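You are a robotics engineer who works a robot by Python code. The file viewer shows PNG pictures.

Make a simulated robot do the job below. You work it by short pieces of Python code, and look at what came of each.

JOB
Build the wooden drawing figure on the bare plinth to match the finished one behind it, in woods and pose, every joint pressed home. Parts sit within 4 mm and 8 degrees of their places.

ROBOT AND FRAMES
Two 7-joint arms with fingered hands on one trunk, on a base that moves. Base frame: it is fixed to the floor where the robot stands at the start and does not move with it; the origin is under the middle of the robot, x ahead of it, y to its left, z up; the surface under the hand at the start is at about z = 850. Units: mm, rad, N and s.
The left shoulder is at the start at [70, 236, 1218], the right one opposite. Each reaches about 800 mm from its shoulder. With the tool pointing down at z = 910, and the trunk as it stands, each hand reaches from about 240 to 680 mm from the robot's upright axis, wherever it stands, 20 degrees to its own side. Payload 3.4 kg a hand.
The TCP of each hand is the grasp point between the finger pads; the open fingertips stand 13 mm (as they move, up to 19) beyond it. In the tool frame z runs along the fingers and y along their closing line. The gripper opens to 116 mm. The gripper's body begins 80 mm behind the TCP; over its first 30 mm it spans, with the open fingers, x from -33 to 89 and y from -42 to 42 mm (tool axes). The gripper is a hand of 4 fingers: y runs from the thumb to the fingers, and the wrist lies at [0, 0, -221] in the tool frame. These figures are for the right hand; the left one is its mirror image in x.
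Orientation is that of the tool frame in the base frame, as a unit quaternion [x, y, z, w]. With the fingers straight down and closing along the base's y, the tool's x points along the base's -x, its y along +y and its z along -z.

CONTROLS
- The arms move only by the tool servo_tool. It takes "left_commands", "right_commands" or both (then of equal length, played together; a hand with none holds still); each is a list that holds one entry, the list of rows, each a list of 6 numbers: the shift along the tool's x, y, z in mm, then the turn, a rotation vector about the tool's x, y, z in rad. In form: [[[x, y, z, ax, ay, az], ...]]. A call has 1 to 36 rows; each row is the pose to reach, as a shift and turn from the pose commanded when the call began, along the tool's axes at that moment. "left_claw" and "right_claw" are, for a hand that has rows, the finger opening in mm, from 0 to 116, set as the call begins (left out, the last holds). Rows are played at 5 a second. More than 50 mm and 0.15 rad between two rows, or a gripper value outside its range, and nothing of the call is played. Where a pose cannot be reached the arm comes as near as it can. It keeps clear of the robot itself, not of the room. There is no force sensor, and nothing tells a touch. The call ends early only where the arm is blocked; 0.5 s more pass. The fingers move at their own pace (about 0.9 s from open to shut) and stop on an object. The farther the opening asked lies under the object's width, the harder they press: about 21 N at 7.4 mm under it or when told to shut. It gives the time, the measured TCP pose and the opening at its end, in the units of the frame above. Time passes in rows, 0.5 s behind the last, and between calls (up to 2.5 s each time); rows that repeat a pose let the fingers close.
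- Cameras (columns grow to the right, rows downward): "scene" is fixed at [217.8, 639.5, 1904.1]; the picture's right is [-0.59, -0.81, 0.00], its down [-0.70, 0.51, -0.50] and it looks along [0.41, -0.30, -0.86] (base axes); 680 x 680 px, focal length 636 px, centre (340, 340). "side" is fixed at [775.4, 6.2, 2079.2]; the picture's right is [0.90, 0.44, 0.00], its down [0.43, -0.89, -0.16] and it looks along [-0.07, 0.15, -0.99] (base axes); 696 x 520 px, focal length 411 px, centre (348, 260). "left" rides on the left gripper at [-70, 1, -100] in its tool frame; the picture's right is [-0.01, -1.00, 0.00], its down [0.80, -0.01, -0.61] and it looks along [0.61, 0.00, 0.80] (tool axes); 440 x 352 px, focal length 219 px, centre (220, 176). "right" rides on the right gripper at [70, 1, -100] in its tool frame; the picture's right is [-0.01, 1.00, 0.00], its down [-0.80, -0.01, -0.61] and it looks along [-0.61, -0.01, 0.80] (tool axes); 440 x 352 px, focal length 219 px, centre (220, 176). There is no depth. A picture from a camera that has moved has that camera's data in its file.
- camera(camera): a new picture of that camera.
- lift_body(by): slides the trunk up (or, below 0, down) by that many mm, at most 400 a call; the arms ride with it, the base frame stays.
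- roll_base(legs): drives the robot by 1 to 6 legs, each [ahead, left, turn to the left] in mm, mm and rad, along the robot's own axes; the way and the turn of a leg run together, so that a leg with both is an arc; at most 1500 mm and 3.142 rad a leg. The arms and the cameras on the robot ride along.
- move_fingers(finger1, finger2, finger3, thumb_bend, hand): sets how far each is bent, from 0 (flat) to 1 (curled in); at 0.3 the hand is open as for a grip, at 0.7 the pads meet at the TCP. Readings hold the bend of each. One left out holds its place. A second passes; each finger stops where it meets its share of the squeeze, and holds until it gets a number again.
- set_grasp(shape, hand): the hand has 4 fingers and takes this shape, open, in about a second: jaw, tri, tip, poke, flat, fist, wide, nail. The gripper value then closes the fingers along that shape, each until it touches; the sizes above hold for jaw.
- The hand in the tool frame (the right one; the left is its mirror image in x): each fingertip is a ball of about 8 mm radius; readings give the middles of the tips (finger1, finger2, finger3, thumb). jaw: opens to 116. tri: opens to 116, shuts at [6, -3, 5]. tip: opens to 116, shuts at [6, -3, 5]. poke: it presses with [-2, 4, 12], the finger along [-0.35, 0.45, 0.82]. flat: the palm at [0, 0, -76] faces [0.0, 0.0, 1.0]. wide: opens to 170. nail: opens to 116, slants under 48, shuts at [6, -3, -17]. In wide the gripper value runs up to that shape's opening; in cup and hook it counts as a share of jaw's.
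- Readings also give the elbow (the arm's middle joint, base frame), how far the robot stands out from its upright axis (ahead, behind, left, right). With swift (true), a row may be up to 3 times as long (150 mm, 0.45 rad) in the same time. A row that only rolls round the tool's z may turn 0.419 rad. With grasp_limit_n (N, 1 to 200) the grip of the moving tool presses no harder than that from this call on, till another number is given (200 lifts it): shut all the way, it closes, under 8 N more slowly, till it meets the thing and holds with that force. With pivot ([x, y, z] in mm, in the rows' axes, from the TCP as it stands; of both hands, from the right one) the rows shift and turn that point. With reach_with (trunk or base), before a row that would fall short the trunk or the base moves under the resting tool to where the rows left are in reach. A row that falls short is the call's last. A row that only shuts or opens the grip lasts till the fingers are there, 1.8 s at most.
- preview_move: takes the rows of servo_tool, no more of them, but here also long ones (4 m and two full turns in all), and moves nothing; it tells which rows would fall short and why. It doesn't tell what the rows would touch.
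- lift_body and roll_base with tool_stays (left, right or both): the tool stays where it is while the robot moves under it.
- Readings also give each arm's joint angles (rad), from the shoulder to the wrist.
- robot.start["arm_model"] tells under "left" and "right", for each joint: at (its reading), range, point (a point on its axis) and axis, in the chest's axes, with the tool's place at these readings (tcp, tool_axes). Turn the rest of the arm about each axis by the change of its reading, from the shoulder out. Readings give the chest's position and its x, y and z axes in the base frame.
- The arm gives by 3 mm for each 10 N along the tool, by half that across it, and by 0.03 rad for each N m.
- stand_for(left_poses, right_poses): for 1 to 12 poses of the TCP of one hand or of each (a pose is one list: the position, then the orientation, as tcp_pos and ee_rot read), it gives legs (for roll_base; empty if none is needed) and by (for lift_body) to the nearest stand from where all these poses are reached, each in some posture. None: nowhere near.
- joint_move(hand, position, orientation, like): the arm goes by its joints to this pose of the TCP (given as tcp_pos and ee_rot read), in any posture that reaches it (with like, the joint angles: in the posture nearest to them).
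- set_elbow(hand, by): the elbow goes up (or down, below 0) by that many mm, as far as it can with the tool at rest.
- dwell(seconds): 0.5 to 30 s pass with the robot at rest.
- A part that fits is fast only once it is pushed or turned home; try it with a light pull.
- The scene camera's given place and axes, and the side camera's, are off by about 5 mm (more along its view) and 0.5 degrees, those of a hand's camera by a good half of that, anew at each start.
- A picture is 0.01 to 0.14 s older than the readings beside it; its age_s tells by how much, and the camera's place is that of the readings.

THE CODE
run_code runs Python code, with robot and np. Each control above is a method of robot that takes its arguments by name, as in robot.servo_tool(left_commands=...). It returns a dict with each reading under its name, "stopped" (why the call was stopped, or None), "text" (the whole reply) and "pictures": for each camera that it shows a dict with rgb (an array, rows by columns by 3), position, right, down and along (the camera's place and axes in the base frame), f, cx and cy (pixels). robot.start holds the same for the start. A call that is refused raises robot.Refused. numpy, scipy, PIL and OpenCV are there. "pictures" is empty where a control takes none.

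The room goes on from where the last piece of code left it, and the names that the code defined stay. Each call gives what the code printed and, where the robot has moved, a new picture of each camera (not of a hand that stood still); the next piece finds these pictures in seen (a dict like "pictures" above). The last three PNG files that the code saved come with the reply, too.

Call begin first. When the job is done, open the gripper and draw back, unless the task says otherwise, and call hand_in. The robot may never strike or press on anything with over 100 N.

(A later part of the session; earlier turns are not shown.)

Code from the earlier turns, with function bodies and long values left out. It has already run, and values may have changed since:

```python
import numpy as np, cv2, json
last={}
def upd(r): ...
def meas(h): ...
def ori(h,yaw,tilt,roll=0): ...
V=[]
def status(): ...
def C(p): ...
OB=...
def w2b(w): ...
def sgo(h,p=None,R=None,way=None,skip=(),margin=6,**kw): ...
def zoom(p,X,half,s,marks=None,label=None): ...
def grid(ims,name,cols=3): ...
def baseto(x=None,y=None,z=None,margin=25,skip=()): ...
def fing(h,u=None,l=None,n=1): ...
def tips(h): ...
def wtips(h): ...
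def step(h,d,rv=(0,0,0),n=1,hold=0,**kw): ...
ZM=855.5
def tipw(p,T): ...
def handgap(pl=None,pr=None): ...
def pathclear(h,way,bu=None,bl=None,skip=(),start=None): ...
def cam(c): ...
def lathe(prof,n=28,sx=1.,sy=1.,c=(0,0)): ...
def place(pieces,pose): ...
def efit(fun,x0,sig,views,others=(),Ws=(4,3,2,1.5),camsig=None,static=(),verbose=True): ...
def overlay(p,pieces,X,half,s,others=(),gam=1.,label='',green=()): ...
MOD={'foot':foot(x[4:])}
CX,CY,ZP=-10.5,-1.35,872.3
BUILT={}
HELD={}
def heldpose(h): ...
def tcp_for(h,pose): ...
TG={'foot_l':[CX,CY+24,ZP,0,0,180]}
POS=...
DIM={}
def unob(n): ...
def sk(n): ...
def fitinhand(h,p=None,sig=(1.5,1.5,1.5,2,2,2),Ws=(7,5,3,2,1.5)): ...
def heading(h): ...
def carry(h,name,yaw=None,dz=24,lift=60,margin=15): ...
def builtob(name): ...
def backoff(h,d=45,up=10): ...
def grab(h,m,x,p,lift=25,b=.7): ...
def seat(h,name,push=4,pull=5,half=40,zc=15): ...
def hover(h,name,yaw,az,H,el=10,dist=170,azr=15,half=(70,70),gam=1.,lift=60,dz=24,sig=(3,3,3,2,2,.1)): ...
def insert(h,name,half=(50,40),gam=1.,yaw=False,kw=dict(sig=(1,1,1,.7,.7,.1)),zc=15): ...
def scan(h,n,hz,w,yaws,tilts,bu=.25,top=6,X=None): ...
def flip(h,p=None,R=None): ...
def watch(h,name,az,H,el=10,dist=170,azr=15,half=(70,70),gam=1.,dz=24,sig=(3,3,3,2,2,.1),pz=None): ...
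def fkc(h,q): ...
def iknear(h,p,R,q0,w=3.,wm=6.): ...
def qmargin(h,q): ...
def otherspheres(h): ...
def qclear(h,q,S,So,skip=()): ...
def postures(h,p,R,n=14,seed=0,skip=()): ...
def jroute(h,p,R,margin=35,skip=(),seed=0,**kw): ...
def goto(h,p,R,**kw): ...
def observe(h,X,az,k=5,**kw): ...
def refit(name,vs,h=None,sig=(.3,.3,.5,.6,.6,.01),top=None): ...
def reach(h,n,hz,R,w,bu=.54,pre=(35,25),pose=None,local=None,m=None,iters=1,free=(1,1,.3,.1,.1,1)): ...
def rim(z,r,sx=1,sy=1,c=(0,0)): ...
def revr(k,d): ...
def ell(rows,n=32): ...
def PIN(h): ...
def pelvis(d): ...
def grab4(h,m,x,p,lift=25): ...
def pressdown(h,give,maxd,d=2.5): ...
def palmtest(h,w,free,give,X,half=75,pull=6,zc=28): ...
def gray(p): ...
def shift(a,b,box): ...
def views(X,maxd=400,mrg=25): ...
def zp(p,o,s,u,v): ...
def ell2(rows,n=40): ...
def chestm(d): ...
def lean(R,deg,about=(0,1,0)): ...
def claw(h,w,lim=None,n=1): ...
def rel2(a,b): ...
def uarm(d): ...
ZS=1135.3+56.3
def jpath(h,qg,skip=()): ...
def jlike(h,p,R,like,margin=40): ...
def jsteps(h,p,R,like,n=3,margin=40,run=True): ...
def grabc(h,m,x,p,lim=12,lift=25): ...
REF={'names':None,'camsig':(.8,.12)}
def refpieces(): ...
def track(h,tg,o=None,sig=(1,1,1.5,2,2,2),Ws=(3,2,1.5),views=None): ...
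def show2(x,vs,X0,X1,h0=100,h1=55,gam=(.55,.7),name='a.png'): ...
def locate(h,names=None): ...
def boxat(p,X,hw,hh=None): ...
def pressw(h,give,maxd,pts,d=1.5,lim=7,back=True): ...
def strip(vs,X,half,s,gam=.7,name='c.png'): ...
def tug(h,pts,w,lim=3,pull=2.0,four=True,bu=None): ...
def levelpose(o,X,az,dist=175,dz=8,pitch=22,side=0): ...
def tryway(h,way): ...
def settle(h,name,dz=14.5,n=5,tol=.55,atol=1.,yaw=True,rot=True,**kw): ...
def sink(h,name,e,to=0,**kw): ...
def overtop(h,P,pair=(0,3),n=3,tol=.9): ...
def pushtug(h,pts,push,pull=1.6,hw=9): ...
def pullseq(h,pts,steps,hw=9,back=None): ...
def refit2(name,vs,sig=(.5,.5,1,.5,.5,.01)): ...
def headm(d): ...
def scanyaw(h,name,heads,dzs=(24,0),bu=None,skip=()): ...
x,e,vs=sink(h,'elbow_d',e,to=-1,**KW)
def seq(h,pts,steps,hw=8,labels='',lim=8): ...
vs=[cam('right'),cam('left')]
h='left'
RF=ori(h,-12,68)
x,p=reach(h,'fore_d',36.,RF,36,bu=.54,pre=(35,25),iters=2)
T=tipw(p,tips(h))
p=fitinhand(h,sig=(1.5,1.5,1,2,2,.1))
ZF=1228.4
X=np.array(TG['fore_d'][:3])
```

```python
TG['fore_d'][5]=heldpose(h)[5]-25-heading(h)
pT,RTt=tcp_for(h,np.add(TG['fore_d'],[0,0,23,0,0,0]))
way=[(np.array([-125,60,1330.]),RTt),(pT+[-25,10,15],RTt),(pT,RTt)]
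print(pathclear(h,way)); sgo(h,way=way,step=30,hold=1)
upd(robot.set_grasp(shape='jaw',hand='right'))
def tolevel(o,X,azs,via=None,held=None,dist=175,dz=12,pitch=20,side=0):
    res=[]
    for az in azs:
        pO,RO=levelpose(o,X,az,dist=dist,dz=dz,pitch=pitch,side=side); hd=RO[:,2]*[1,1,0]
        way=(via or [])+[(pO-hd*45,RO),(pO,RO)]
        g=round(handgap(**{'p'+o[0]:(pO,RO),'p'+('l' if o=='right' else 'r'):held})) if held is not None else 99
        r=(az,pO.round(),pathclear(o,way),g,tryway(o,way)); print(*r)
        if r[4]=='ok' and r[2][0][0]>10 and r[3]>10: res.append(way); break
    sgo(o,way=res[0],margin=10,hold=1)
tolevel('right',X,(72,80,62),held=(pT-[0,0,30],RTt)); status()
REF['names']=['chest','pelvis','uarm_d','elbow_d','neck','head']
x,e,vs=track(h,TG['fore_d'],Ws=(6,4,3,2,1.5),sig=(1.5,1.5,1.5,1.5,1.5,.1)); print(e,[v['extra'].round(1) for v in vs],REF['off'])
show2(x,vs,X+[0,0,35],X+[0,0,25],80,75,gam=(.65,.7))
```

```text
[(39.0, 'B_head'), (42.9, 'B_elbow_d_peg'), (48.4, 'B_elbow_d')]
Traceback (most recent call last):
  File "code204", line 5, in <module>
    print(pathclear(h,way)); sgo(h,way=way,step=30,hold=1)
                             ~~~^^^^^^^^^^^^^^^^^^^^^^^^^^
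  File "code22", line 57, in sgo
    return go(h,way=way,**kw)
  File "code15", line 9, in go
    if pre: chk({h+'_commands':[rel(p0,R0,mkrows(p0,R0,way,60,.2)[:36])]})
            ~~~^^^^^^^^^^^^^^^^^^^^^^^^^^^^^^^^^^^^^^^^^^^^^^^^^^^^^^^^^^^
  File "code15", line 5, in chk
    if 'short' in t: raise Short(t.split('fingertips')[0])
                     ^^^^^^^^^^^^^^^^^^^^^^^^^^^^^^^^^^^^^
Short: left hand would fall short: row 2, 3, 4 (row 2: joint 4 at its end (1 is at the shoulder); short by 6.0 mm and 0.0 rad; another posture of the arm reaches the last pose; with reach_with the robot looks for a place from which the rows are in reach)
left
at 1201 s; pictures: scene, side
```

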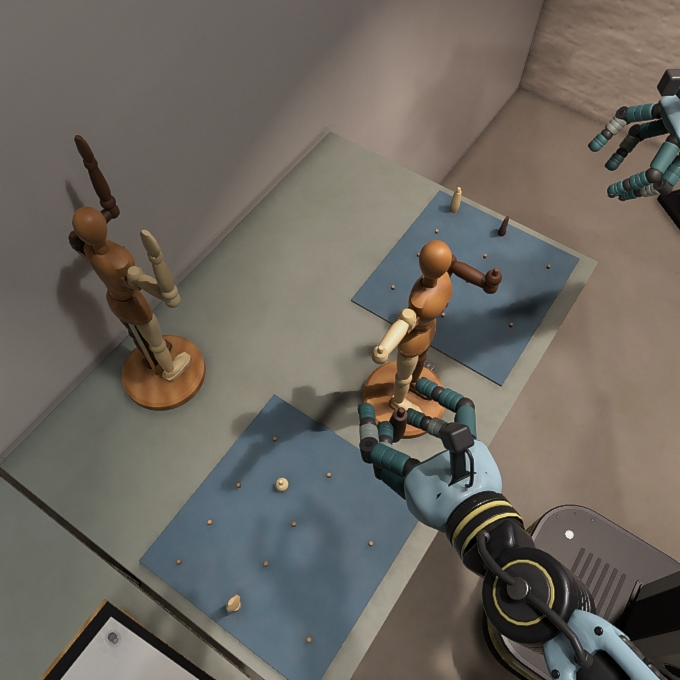

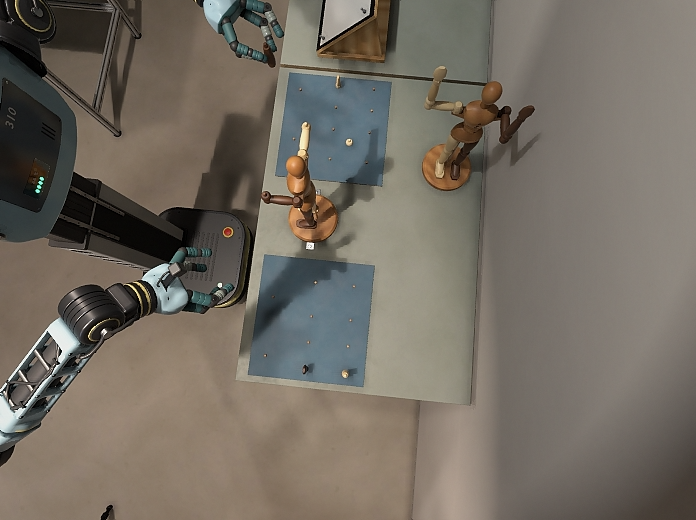

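```python
way=[(np.array([-80,120,1375.]),RTt),(np.array([-85,-30,1375.]),RTt),(pT+[-6,0,25],RTt),(pT,RTt)]
print(pathclear(h,way),tryway(h,way)); sgo(h,way=way,step=30,hold=1)
upd(robot.set_grasp(shape='jaw',hand='right'))
def tolevel(o,X,azs,via=None,held=None,dist=175,dz=12,pitch=20,side=0):
    res=[]
    for az in azs:
        pO,RO=levelpose(o,X,az,dist=dist,dz=dz,pitch=pitch,side=side); hd=RO[:,2]*[1,1,0]
        way=(via or [])+[(pO-hd*45,RO),(pO,RO)]
        g=round(handgap(**{'p'+o[0]:(pO,RO),'p'+('l' if o=='right' else 'r'):held})) if held is not None else 99
        r=(az,pO.round(),pathclear(o,way),g,tryway(o,way)); print(*r)
        if r[4]=='ok' and r[2][0][0]>10 and r[3]>10: res.append(way); break
    sgo(o,way=res[0],margin=10,hold=1)
tolevel('right',X,(72,80,62),held=(pT-[0,0,30],RTt)); status()
REF['names']=['chest','pelvis','uarm_d','elbow_d','neck','head']
x,e,vs=track(h,TG['fore_d'],Ws=(6,4,3,2,1.5),sig=(1.5,1.5,1.5,1.5,1.5,.1)); print(e,[v['extra'].round(1) for v in vs],REF['off'])
show2(x,vs,X+[0,0,35],X+[0,0,25],80,75,gam=(.65,.7))
```

```text
[(39.0, 'B_head'), (42.9, 'B_elbow_d_peg'), (48.4, 'B_elbow_d')] ok
72 [ -96. -112. 1203.] [(47.0, 'B_uarm_d'), (48.1, 'B_brk'), (66.7, 'B_elbow_d')] 42 ok
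base [-599.85  -70.38] -0.1 chest z 1418.6
left [ -76.98  -58.29 1309.  ] q [0.791, 0.557, -0.925, 2.264, 0.239, -1.258, 2.433] elbow [-344.  294. 1257.] w 47.7
right [ -96.6  -110.74 1202.4 ] q [0.202, 0.428, -0.431, 1.515, 2.445, -0.942, -0.276] elbow [-452. -409. 1176.] w 116.1
[-1.53 -3.76 22.79 -1.17 -0.03  0.03] [array([ 0.3, -0.1,  1.2,  0.1, -0. , -0. ]), array([-0.3,  1.3,  1.3, -0.1,  0. , -0. ])] [ 0.59 -0.65 -0.91]
at 1209 s; pictures: scene, right, left, side, a.png
```

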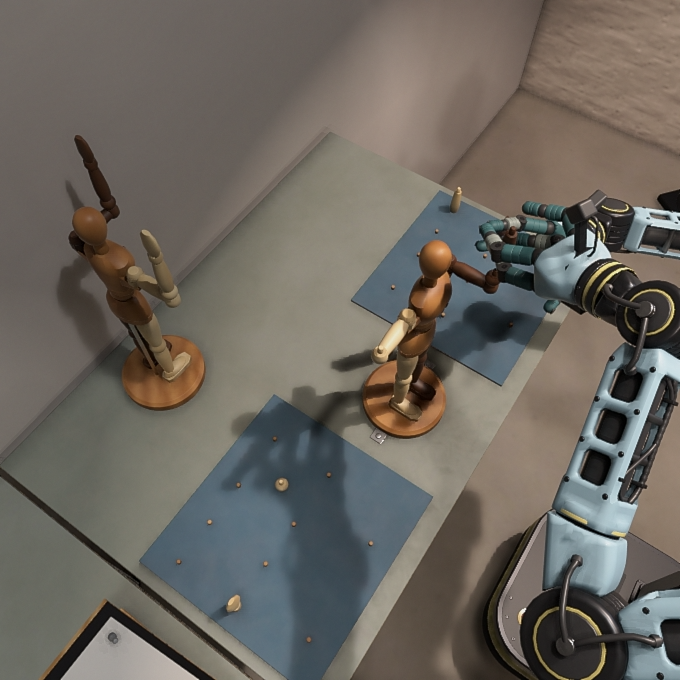

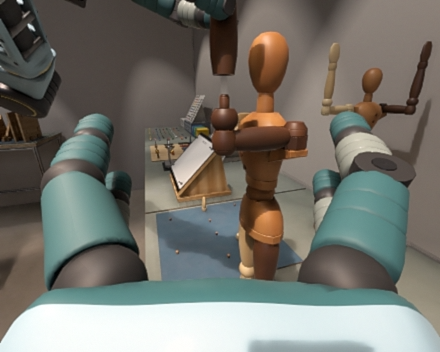

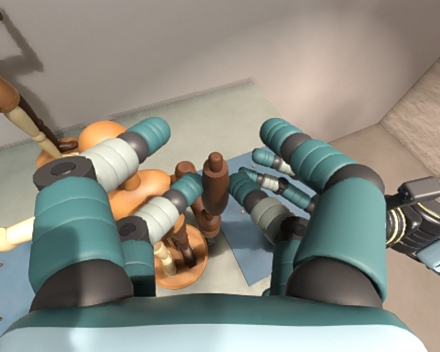

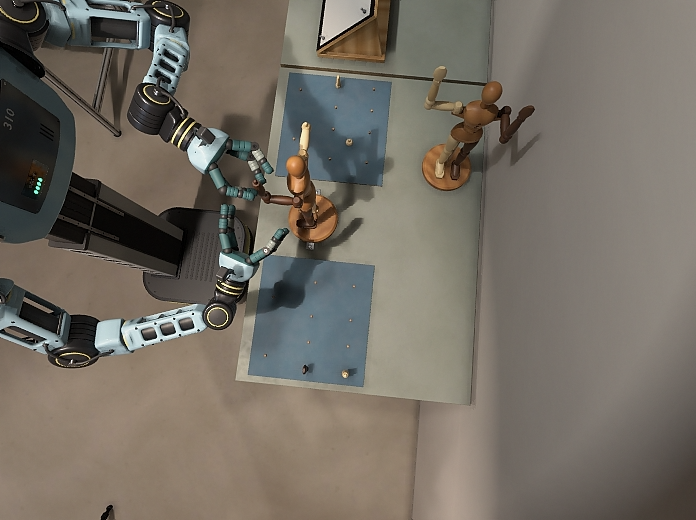

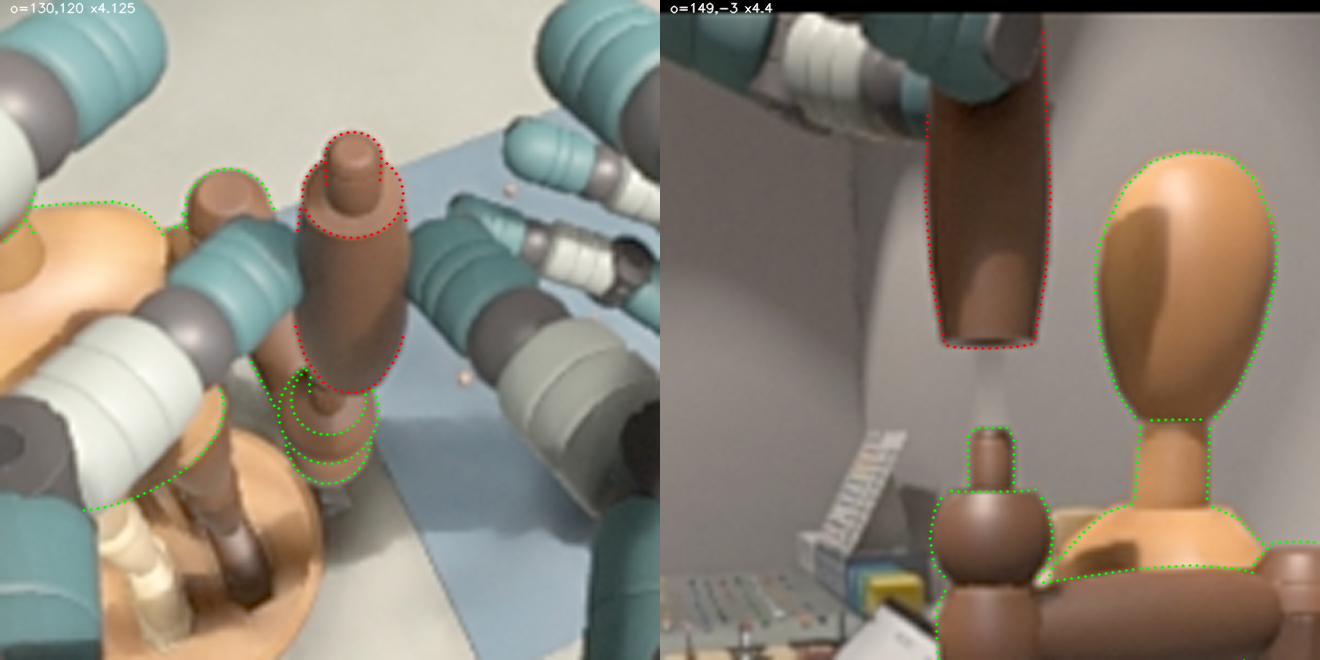

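```python
KW=dict(sig=(1,1,1,.6,.6,.1))
x,e,vs,ok=settle(h,'fore_d',dz=14,yaw=False,atol=1.2,**KW); print(ok)
if ok: x,e,vs=sink(h,'fore_d',e,to=-1,**KW)
show2(x,vs,X+[0,0,25],X+[0,0,15],70,55,gam=(.65,.7))
```

```text
align [-1.53 -3.79 22.77 -1.17 -0.03  0.02] [ 0.58 -0.67 -0.9 ]
align [ 0.14 -0.57 13.   -0.42  0.04  0.14] [ 0.18 -0.92 -0.81]
align [ 0.15 -0.79 14.22 -0.52  0.07  0.13] [ 1.18 -0.71 -0.42]
align [ 0.01  0.39 14.29 -0.57  0.03  0.13] [ 0.49 -1.28  0.38]
True
cmd 12.3 [ 0.38  0.89 12.65 -0.23  0.11  0.13]
cmd 10.3 [-0.38  0.2   9.2   0.24  0.68  0.13]
cmd 8.3 [0.13 0.86 7.07 0.68 0.35 0.12]
cmd 6.3 [ 0.26  1.06  5.69  0.78 -0.15  0.11]
cmd 4.3 [ 0.87  0.53  4.19  0.95 -0.15  0.11]
cmd 2.3 [0.66 0.44 2.68 0.98 0.02 0.1 ]
cmd 0.3 [ 0.6  -0.1   0.37  0.5   0.09  0.1 ]
cmd -1.0 [ 0.61  0.67 -1.5   0.61 -0.39  0.1 ]
at 1217 s; pictures: scene, left, side, a.png
```

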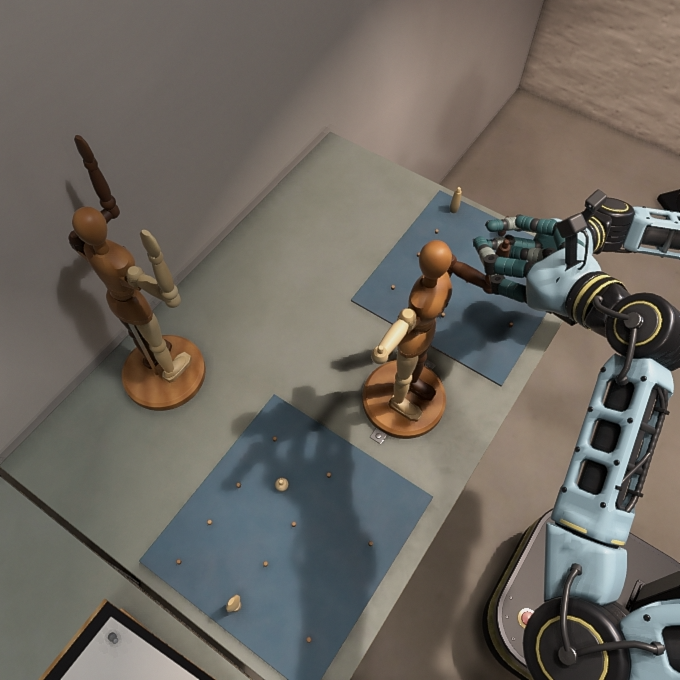

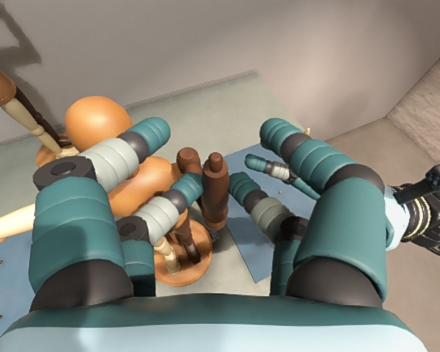

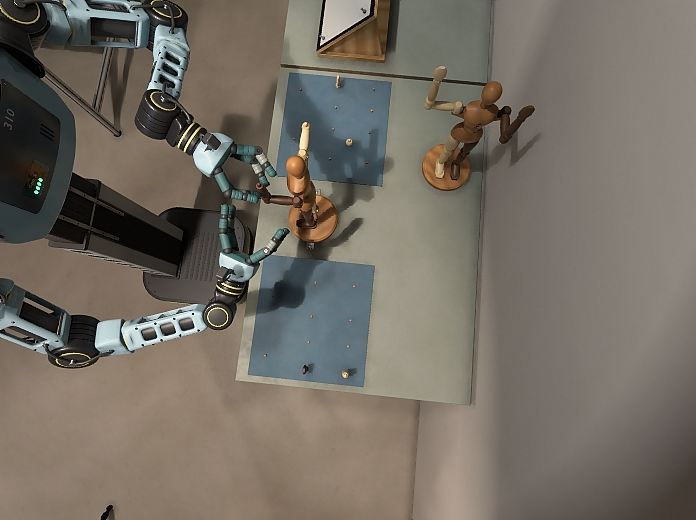

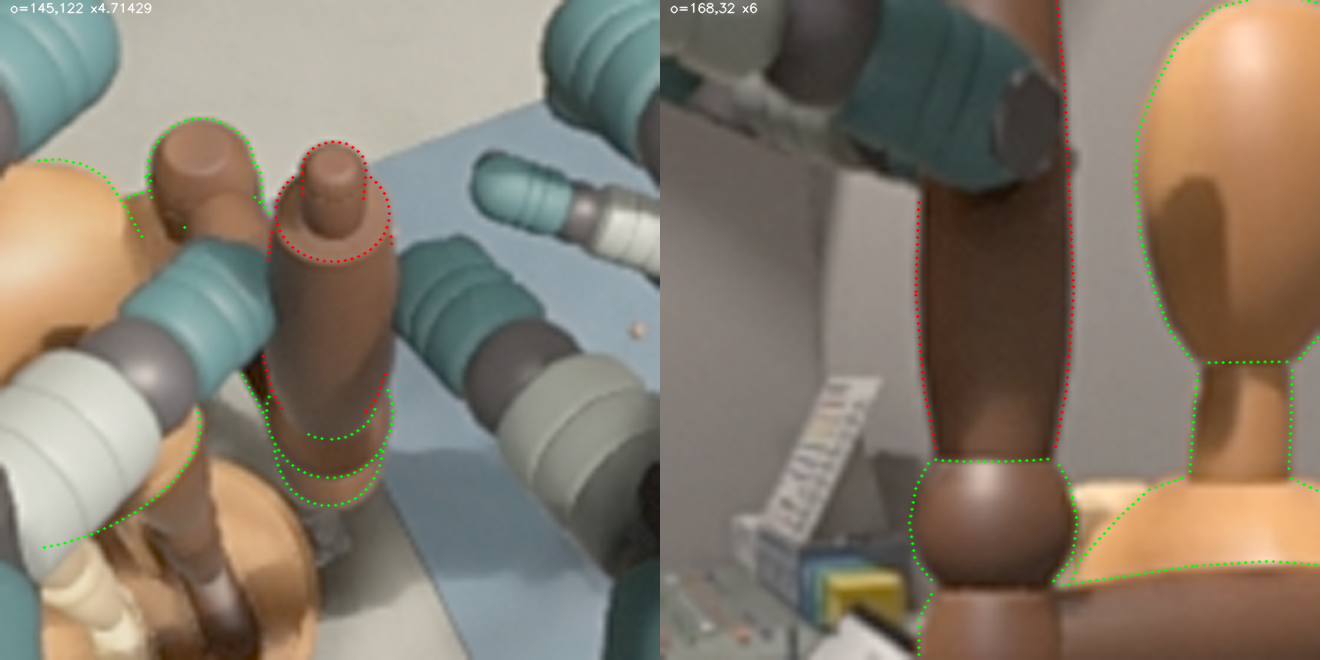

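```python
T=wtips(h); near=T[2] if np.linalg.norm(T[2]-meas('right')[0])<np.linalg.norm(T[1]-meas('right')[0]) else T[1]
pts=[X+[0,0,57],X+[0,0,-12],[CX,CY-55,ZS+10],near]
vs,c=seq(h,pts,[-1.5,-1.5,-1.2,2.5,1.7,1.3,1.2],labels='forearm top, ball, shoulder, finger',hw=9)
strip([vs[0],vs[3],vs[-1]],X+[0,0,20],65,4)
```

```text
forearm top, ball, shoulder, finger
 -1.5 tcp  -0.3 ( 0.86  0.51 0.99) ( 1.51  0.75 0.98) ( 0.70  0.35 0.99) ( 1.16  1.36 0.95)
 -3.0 tcp  -1.0 ( 0.49  0.34 0.98) ( 1.39  0.66 0.98) ( 0.72  0.15 0.99) ( 0.98  2.35 0.95)
 -4.2 tcp  -1.4 ( 0.63  0.66 0.98) ( 1.19  0.79 0.99) ( 0.46  0.38 0.99) ( 1.10  3.32 0.96)
 -1.7 tcp  -1.2 ( 0.27  0.51 0.98) ( 0.43  0.44 0.97) ( 0.31  0.25 0.99) ( 0.69  3.18 0.93)
 -0.0 tcp  -0.9 ( 0.52 -0.16 0.97) ( 0.32 -0.07 1.00) ( 0.23  0.15 1.00) ( 0.93  1.76 0.93)
  1.3 tcp  -0.4 ( 0.47 -0.90 0.98) ( 0.51 -0.20 0.99) ( 0.12 -0.11 1.00) ( 0.96  0.40 0.94)
  2.5 tcp   0.0 ( 0.62 -0.94 0.99) ( 0.52 -0.16 0.99) ( 0.13 -0.06 1.00) ( 1.14 -0.16 0.92)
at 1221 s; pictures: scene, side, c.png
```

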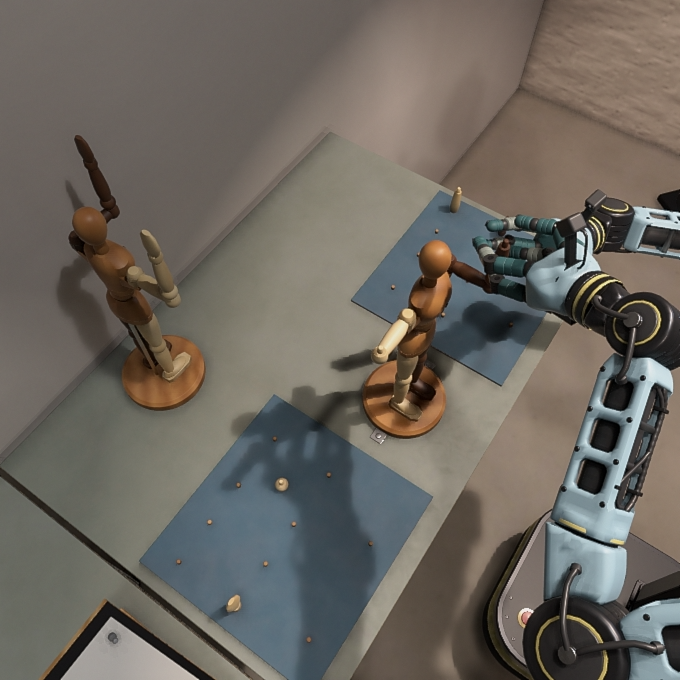

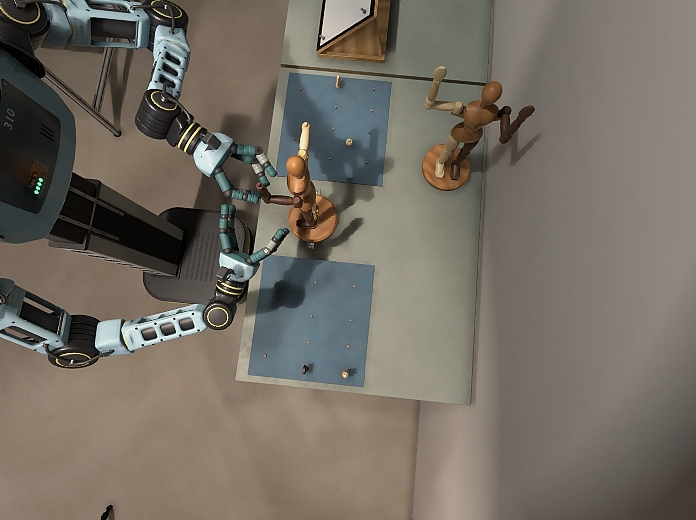

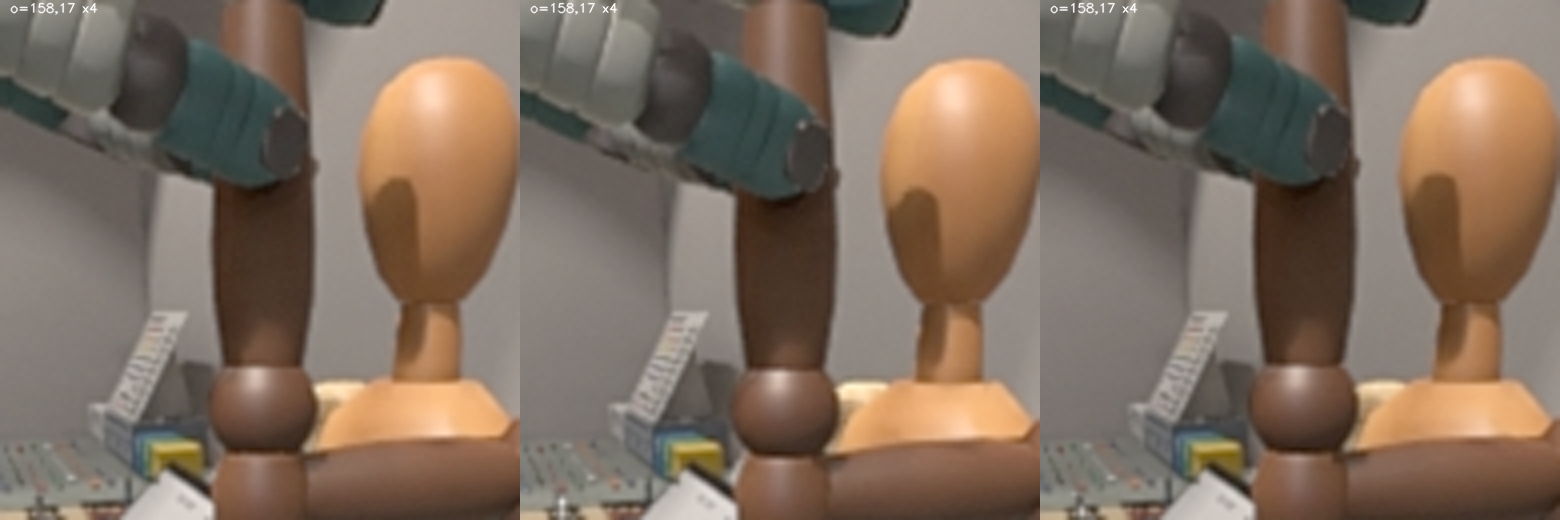

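```python
step(h,(0,0,-1.8),hold=1); fing(h,l=w2b(40)); HELD.pop(h); BUILT['fore_d']=('fore',np.r_[X,0,0,0])
backoff(h,35,8); step('right',(0,0,25),n=2,hold=1)
vs=[cam('left'),cam('right')]; x=refit2('fore_d',vs); print(place([np.array([[0,0,DIM['fore'][5]]])],x)[0])
grid([overlay(p,place(MOD['fore'],x),X+[0,0,35],65,5,green=refpieces()[0],gam=.7) for p in vs],'a.png')
OB.pop('B_elbow_d_peg'); OB['B_fore_d']=((X[0],X[1],ZF+8),(X[0],X[1],ZF+52),10); OB['B_fore_d_peg']=((X[0],X[1],ZF+58),(X[0],X[1],ZF+65),4)
print(handgap())
```

```text
refit fore_d [ -76.39  -56.76 1227.5     0.04   -0.1    -0.  ]
[[ -76.5   -56.8  1285.85]]
25.977562712242886
at 1224 s; pictures: scene, right, left, side, a.png
```

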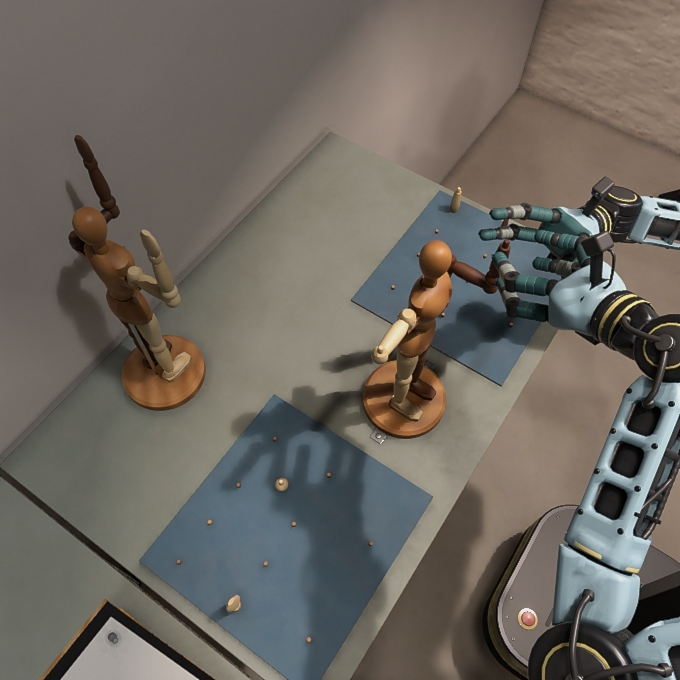

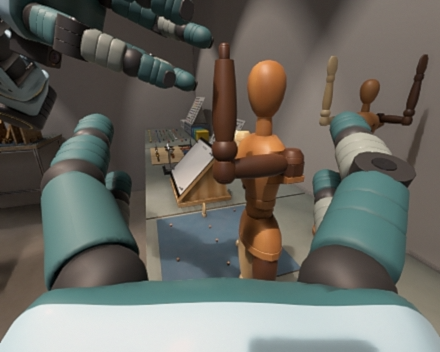

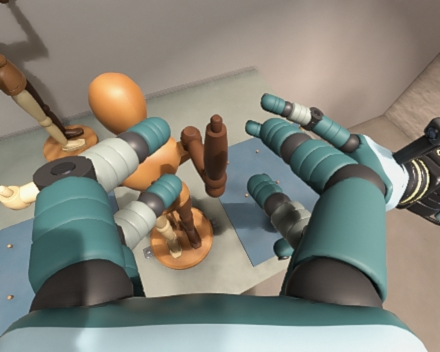

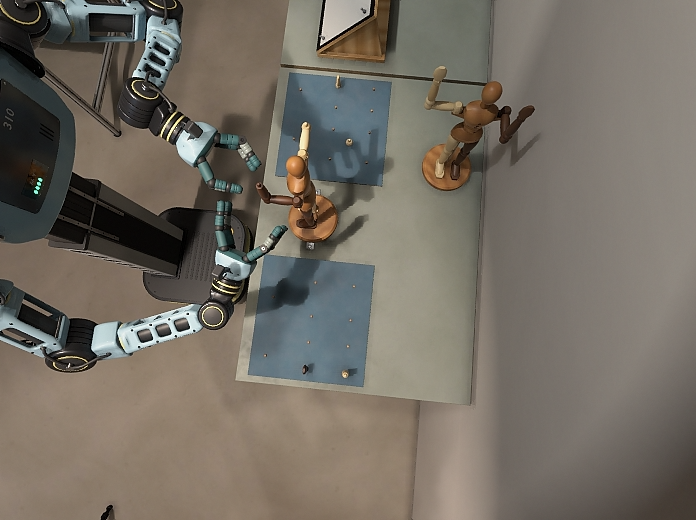

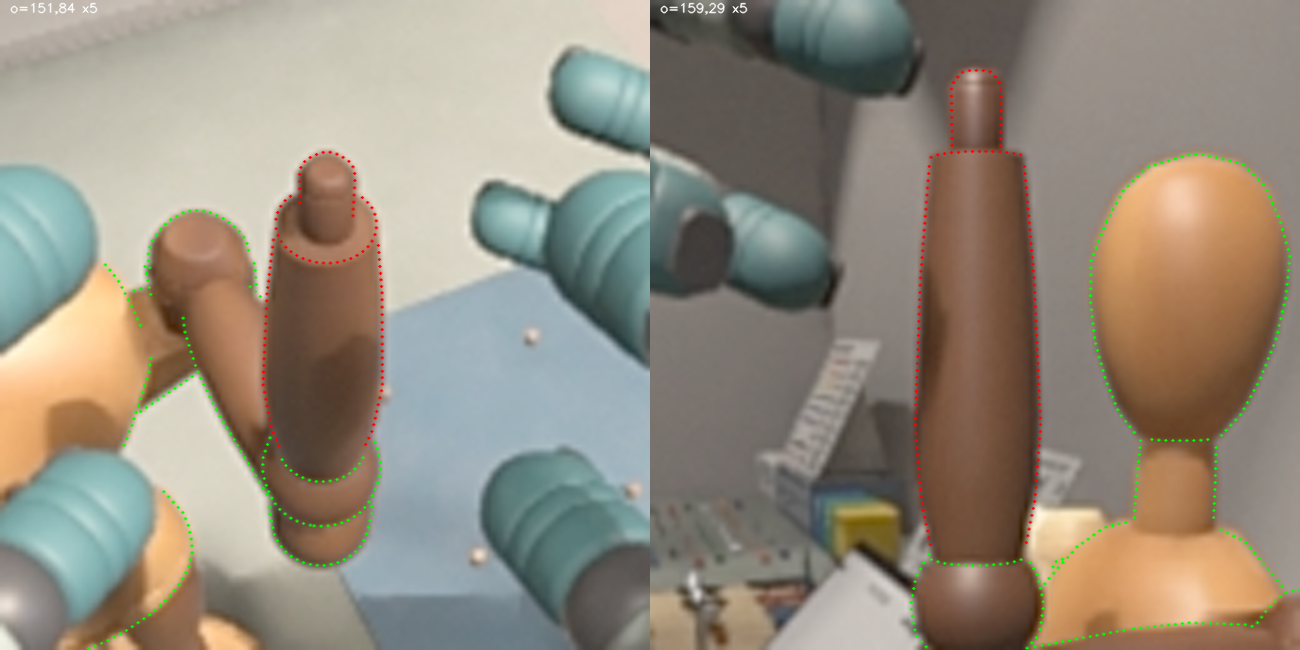

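```python
BUILT['fore_d']=('fore',np.r_[X[:2],1227.6,0,0,0]); ZW=1285.9
ims=[]
for Xr in([379-121,205,1313.],[379+55,205-66,1313.]):
    vv=views(np.array(Xr),600,12); print(vv)
    for i,d,az,el in vv[:6]:
        hf=int(219*42/d); ims.append(cv2.resize(zoom(V[i],np.array(Xr),hf,8,label='%d az%d el%d'%(i,az,el)),(300,300),interpolation=cv2.INTER_AREA))
    while len(ims)%6: ims.append(ims[0]*0)
for Xr in([17.5,443,885.],[20,-446,885.]):
    vv=sorted(views(np.array(Xr),420,12),key=lambda t:t[1]); print(vv)
    for i,d,az,el in vv[:6]:
        hf=int(219*42/d); ims.append(cv2.resize(zoom(V[i],np.array(Xr),hf,8,label='%d az%d el%d'%(i,az,el)),(300,300),interpolation=cv2.INTER_AREA))
    while len(ims)%6: ims.append(ims[0]*0)
grid([(255*(im/255.)**.8).astype(np.uint8) for im in ims],'a.png',6)
```

```text
[(20, 240, -32, 17), (21, 299, 65, 11), (22, 214, -32, 68), (24, 253, 97, 25), (25, 237, 92, 1), (40, 441, 36, -10)]
[(20, 421, -27, 10), (21, 364, 34, 9), (22, 333, -24, 37), (23, 240, 45, 55), (24, 244, 48, 26), (25, 240, 46, 1)]
[(53, 192, -7, 46), (54, 220, 45, 30), (14, 281, 113, 73), (16, 289, 44, 64), (8, 298, 70, 69), (4, 312, 106, 61), (6, 317, 58, 57), (2, 333, 79, 64), (12, 340, 99, 52), (18, 349, 68, 48), (10, 353, 80, 52), (33, 374, 61, 61)]
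[(15, 282, -109, 74), (17, 288, -41, 64), (9, 297, -69, 69), (5, 313, -105, 61), (7, 319, -57, 57), (3, 335, -78, 63), (13, 341, -97, 52), (49, 347, -49, 19), (19, 351, -67, 48), (11, 355, -78, 52), (34, 375, -60, 61), (48, 388, -68, 55)]
at 1224 s; pictures: a.png
```

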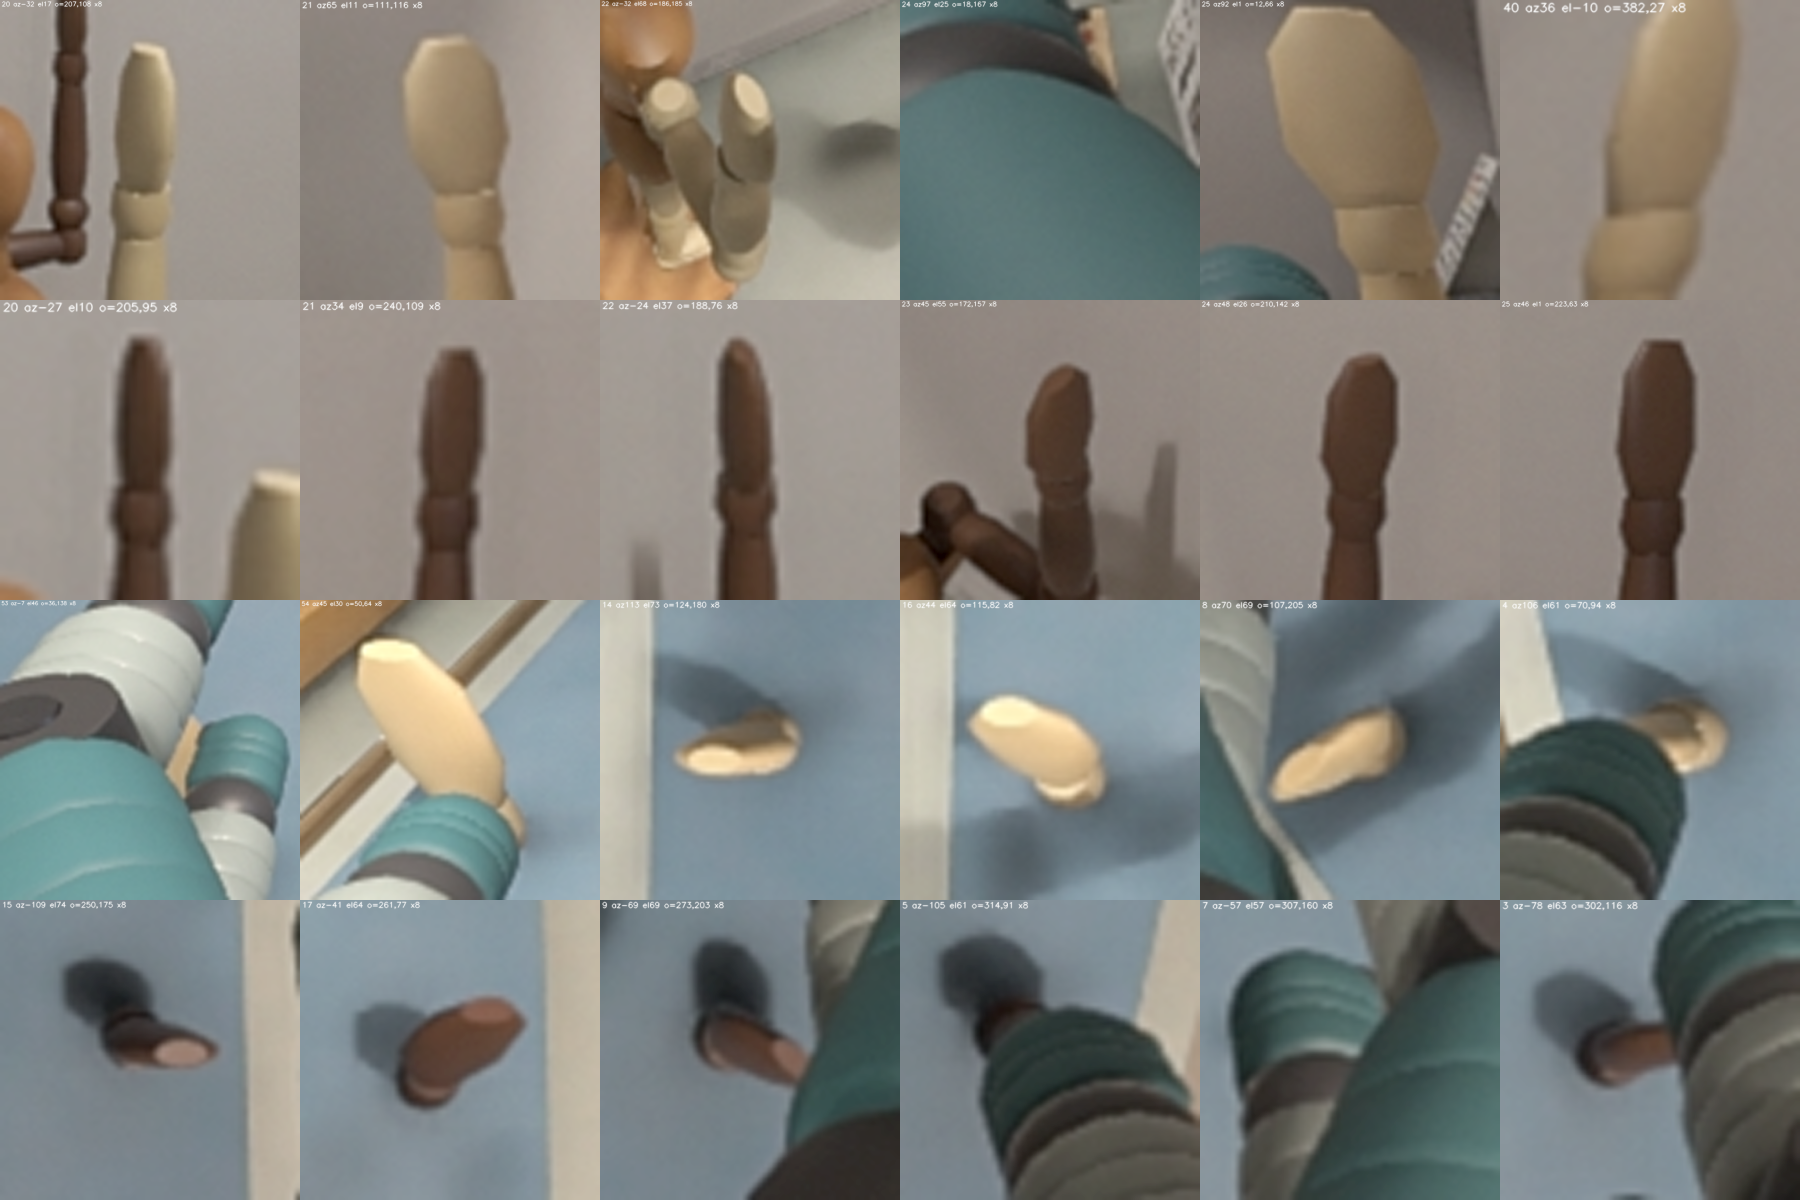

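```python
def handm(d):
    w0,w1,w2,w3,hw=d[:5]; a=d[5:9]; b=d[9:13]; z1,z2,H=d[13:16]
    return [lathe([(0,w0),(hw*.3,w1),(hw*.68,w2),(hw,w3)]),ell([(hw,a[0],b[0]),(z1,a[1],b[1]),(z2,a[2],b[2]),(H,a[3],b[3])])]
d0=np.array([7.3,8.5,8.6,7.5,13.5, 6,6,5,3.5, 7.7,12.8,12,6.8, 25,45,55.]); sd=np.array([.6,.6,.6,.6,1, 1,1,1,1, 1,1,1,1, 2,2,1.5])
sets={'hl':([17.5,443.5,ZM+.3,0,0,0],[2,2,.1,.1,.1,10],[54,14,16,8]),'hd':([20,-446,ZM+.3,0,0,0],[2,2,.1,.1,.1,10],[15,17,49,19]),
      'rl':([258,205,1286,0,0,-90],[4,4,2,.3,.3,15],[20,21,22,25]),'rd':([434,139,1286,0,0,-90],[4,4,2,.3,.3,15],[20,21,22,23,24,25])}
PH={}
for it in range(2):
    for k,(p0_,s_,iv) in sets.items():
        vs=[dict(V[i]) for i in iv]
        PH[k]=efit(lambda x:place(handm(d0),x),PH.get(k,p0_),s_,vs,Ws=(8,5,3,2,1.5) if it==0 else (3,2,1.5),camsig=(1.5,.15) if k[0]=='r' else None,verbose=False)
        if k in('rd','rl','hl') :
            xx=efit(lambda x:place(handm(x[6:]),x[:6]),np.r_[PH[k],d0],np.r_[np.array(s_)*.3,sd*(.7 if it==0 else .4)],vs,Ws=(3,2,1.5),verbose=False); PH[k]=xx[:6]; d0=xx[6:]
        print(it,k,PH[k].round(1)); sets[k]=(p0_,s_,iv); PH[k+'v']=vs
print(d0.round(1)); DIM['hand']=d0; MOD['hand']=handm(d0)
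ims=[]
for k in sets:
    Xr=PH[k][:3]+[0,0,28]
    for p in PH[k+'v'][:6]:
        d=np.linalg.norm(C(p)['position']-Xr); hf=int(219*42/d); ims.append(cv2.resize(overlay(p,place(MOD['hand'],PH[k]),Xr,hf,8,gam=.8),(300,300),interpolation=cv2.INTER_AREA))
grid(ims,'a.png',6)
```

```text
0 hl [ 17.9 445.1 855.7   0.   -0.   -1.8]
0 hd [  20.8 -447.5  855.7   -0.    -0.1    4.7]
0 rl [ 261.2  205.2 1286.6    0.     0.2  -91.4]
0 rd [ 440.4  140.7 1285.    -0.1   -0.   -90.2]
1 hl [ 17.8 445.  855.8   0.   -0.   -1.3]
1 hd [  20.8 -447.5  855.6   -0.1   -0.2    4. ]
1 rl [ 261.1  205.2 1286.8    0.1    0.4  -91.3]
1 rd [ 440.4  140.6 1285.1   -0.1   -0.   -90.1]
[ 6.7  8.   8.3  7.7 13.7  5.7  5.3  4.3  3.1  7.7 13.2 11.9  6.  26.6 44.3 52.6]
at 1224 s; pictures: a.png
```

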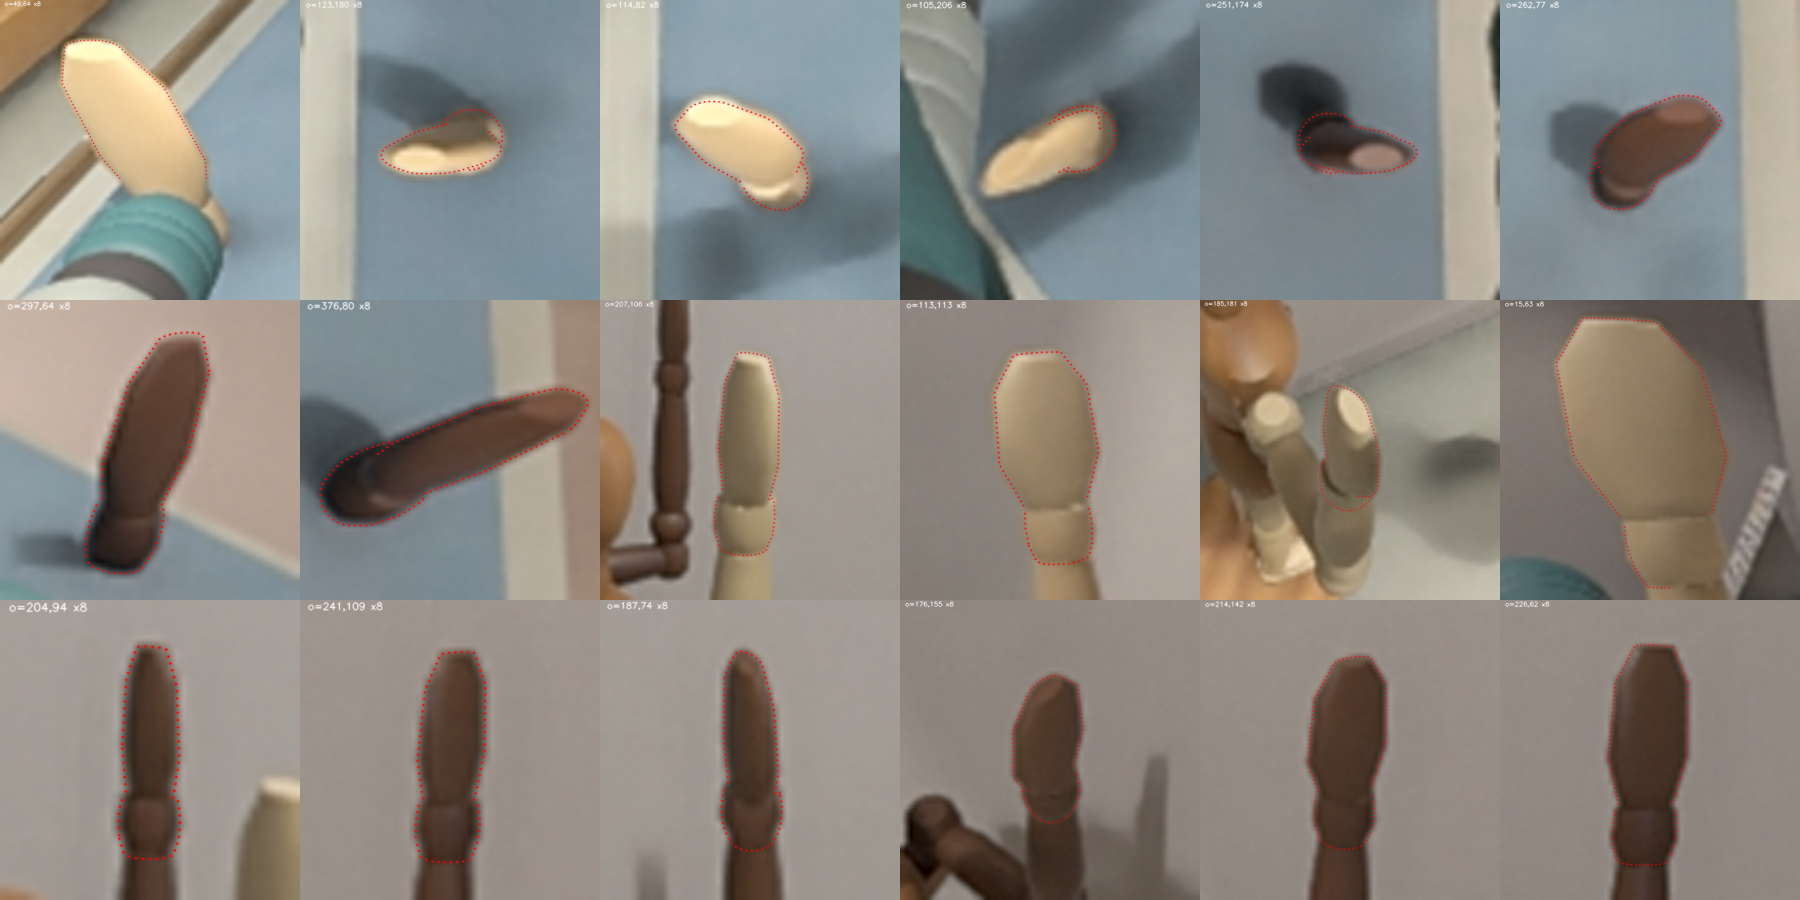

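```python
POS['hand_d']=PH['hd'][:2]; POS['hand_l']=PH['hl'][:2]
for k,s in(('hand_d','hd'),('hand_l','hl')): OB[k]=(tuple(np.r_[PH[s][:2],866]),tuple(np.r_[PH[s][:2],899]),12.5)
p0,R0=meas('left')
way=[(p0+[-10,40,60],ori('left',-45,68)),(np.array([-100,150,1340.]),ori('left',-55,68)),(np.array([-120,330,1280.]),ori('left',-40,75))]
print(pathclear('left',way),tryway('left',way)); sgo('left',way=way,margin=12)
h='right'; backoff(h,70,0)
RP=ori(h,94,50)
way=[(np.array([-80,-290,1170.]),ori(h,85,75)),(np.array([-70,-330,1130.]),RP)]
print(pathclear(h,way),tryway(h,way)); sgo(h,way=way,margin=15)
baseto(-520,-230,1300); status()
```

```text
[(29.4, 'B_fore_d'), (30.4, 'B_fore_d_peg'), (31.7, 'other')] ok
[(115.0, 'B_uarm_d'), (119.1, 'B_elbow_d'), (122.4, 'B_brk')] ok
base [-521.57 -227.22] 0.1 chest z 1300.5
left [ -38.77  170.65 1161.7 ] q [1.712, 1.878, -1.925, 1.857, 2.871, -0.684, 0.003] elbow [-502.  274. 1283.] w 47.7
right [  11.96 -488.45 1012.7 ] q [0.81, 0.782, -0.661, 1.049, 1.847, -1.6, -0.038] elbow [-281. -643. 1173.] w 116.1
at 1237 s; pictures: scene, right, left, side
```

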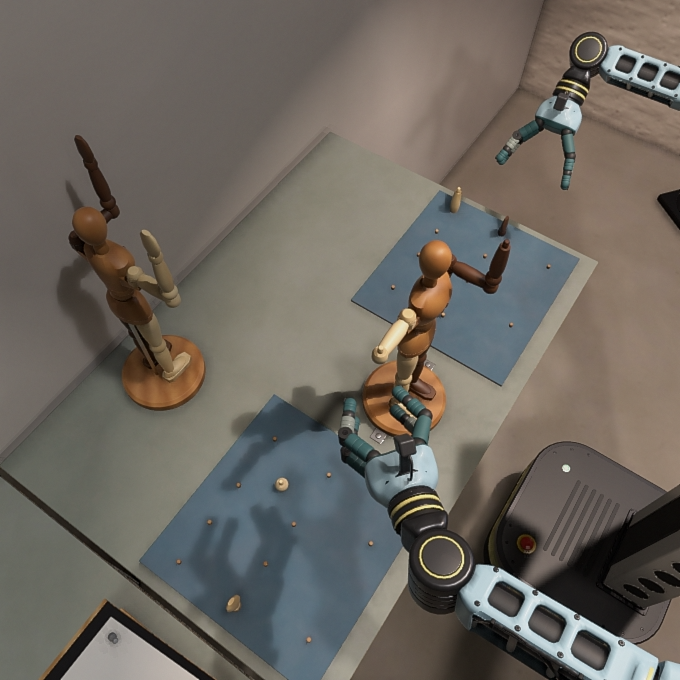

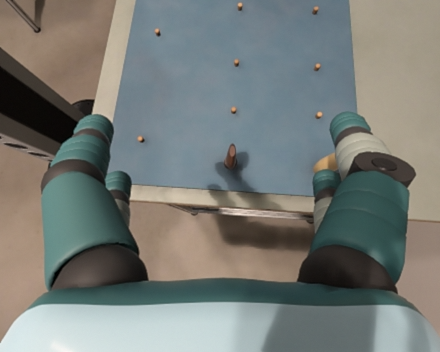

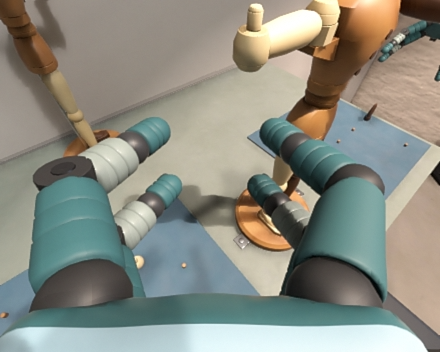

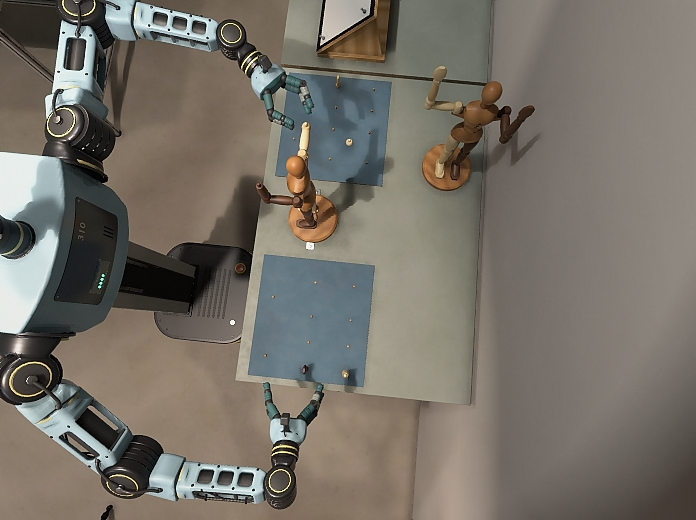

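```python
step('left',(-40,40,0),n=2)
x,p=reach(h,'hand_d',32.,RP,28,bu=.54,pre=(30,30),pose=PH['hd'].copy(),m='hand',iters=2,free=(1,1,.3,.1,.1,3))
T=tipw(p,tips(h)); print(T.round(1), T[1:3].mean(0)-x[:3], heading(h))
```

```text
fit [  20.66 -446.    855.77   -0.1    -0.13    0.28] sd [0.13 0.21 0.29 0.1  0.1  1.31] n/med [(76, 0.29)]
n 31 extra [ 0.4  0.9 -0.4 -0.   0.1  0. ] part [  21.8  -446.76  855.64   -0.1    -0.15    0.67] to go [ 1.23  0.26 -1.64]
n 27 extra [ 0.   0.7  1.9 -0.   0.   0. ] part [  21.28 -446.49  855.66   -0.1    -0.1     1.1 ] to go [-0.48  0.2   2.92]
n 33 extra [ 0.   0.6  0.6 -0.   0.   0.1] part [  21.68 -446.59  855.68   -0.1    -0.1     1.64] to go [ 0.63  1.52 -1.26]
[(2.4, 'hand_d'), (25.9, 'table'), (47.4, 'fore_l')]
[[  51.2 -421.5  918.3]
 [  43.9 -446.4  888.1]
 [  -1.9 -449.1  888.4]
 [ -12.3 -426.3  917. ]] [-0.66 -1.15 32.54] 93.84998154657696
at 1245 s; pictures: scene, right, left, side, a.png
```

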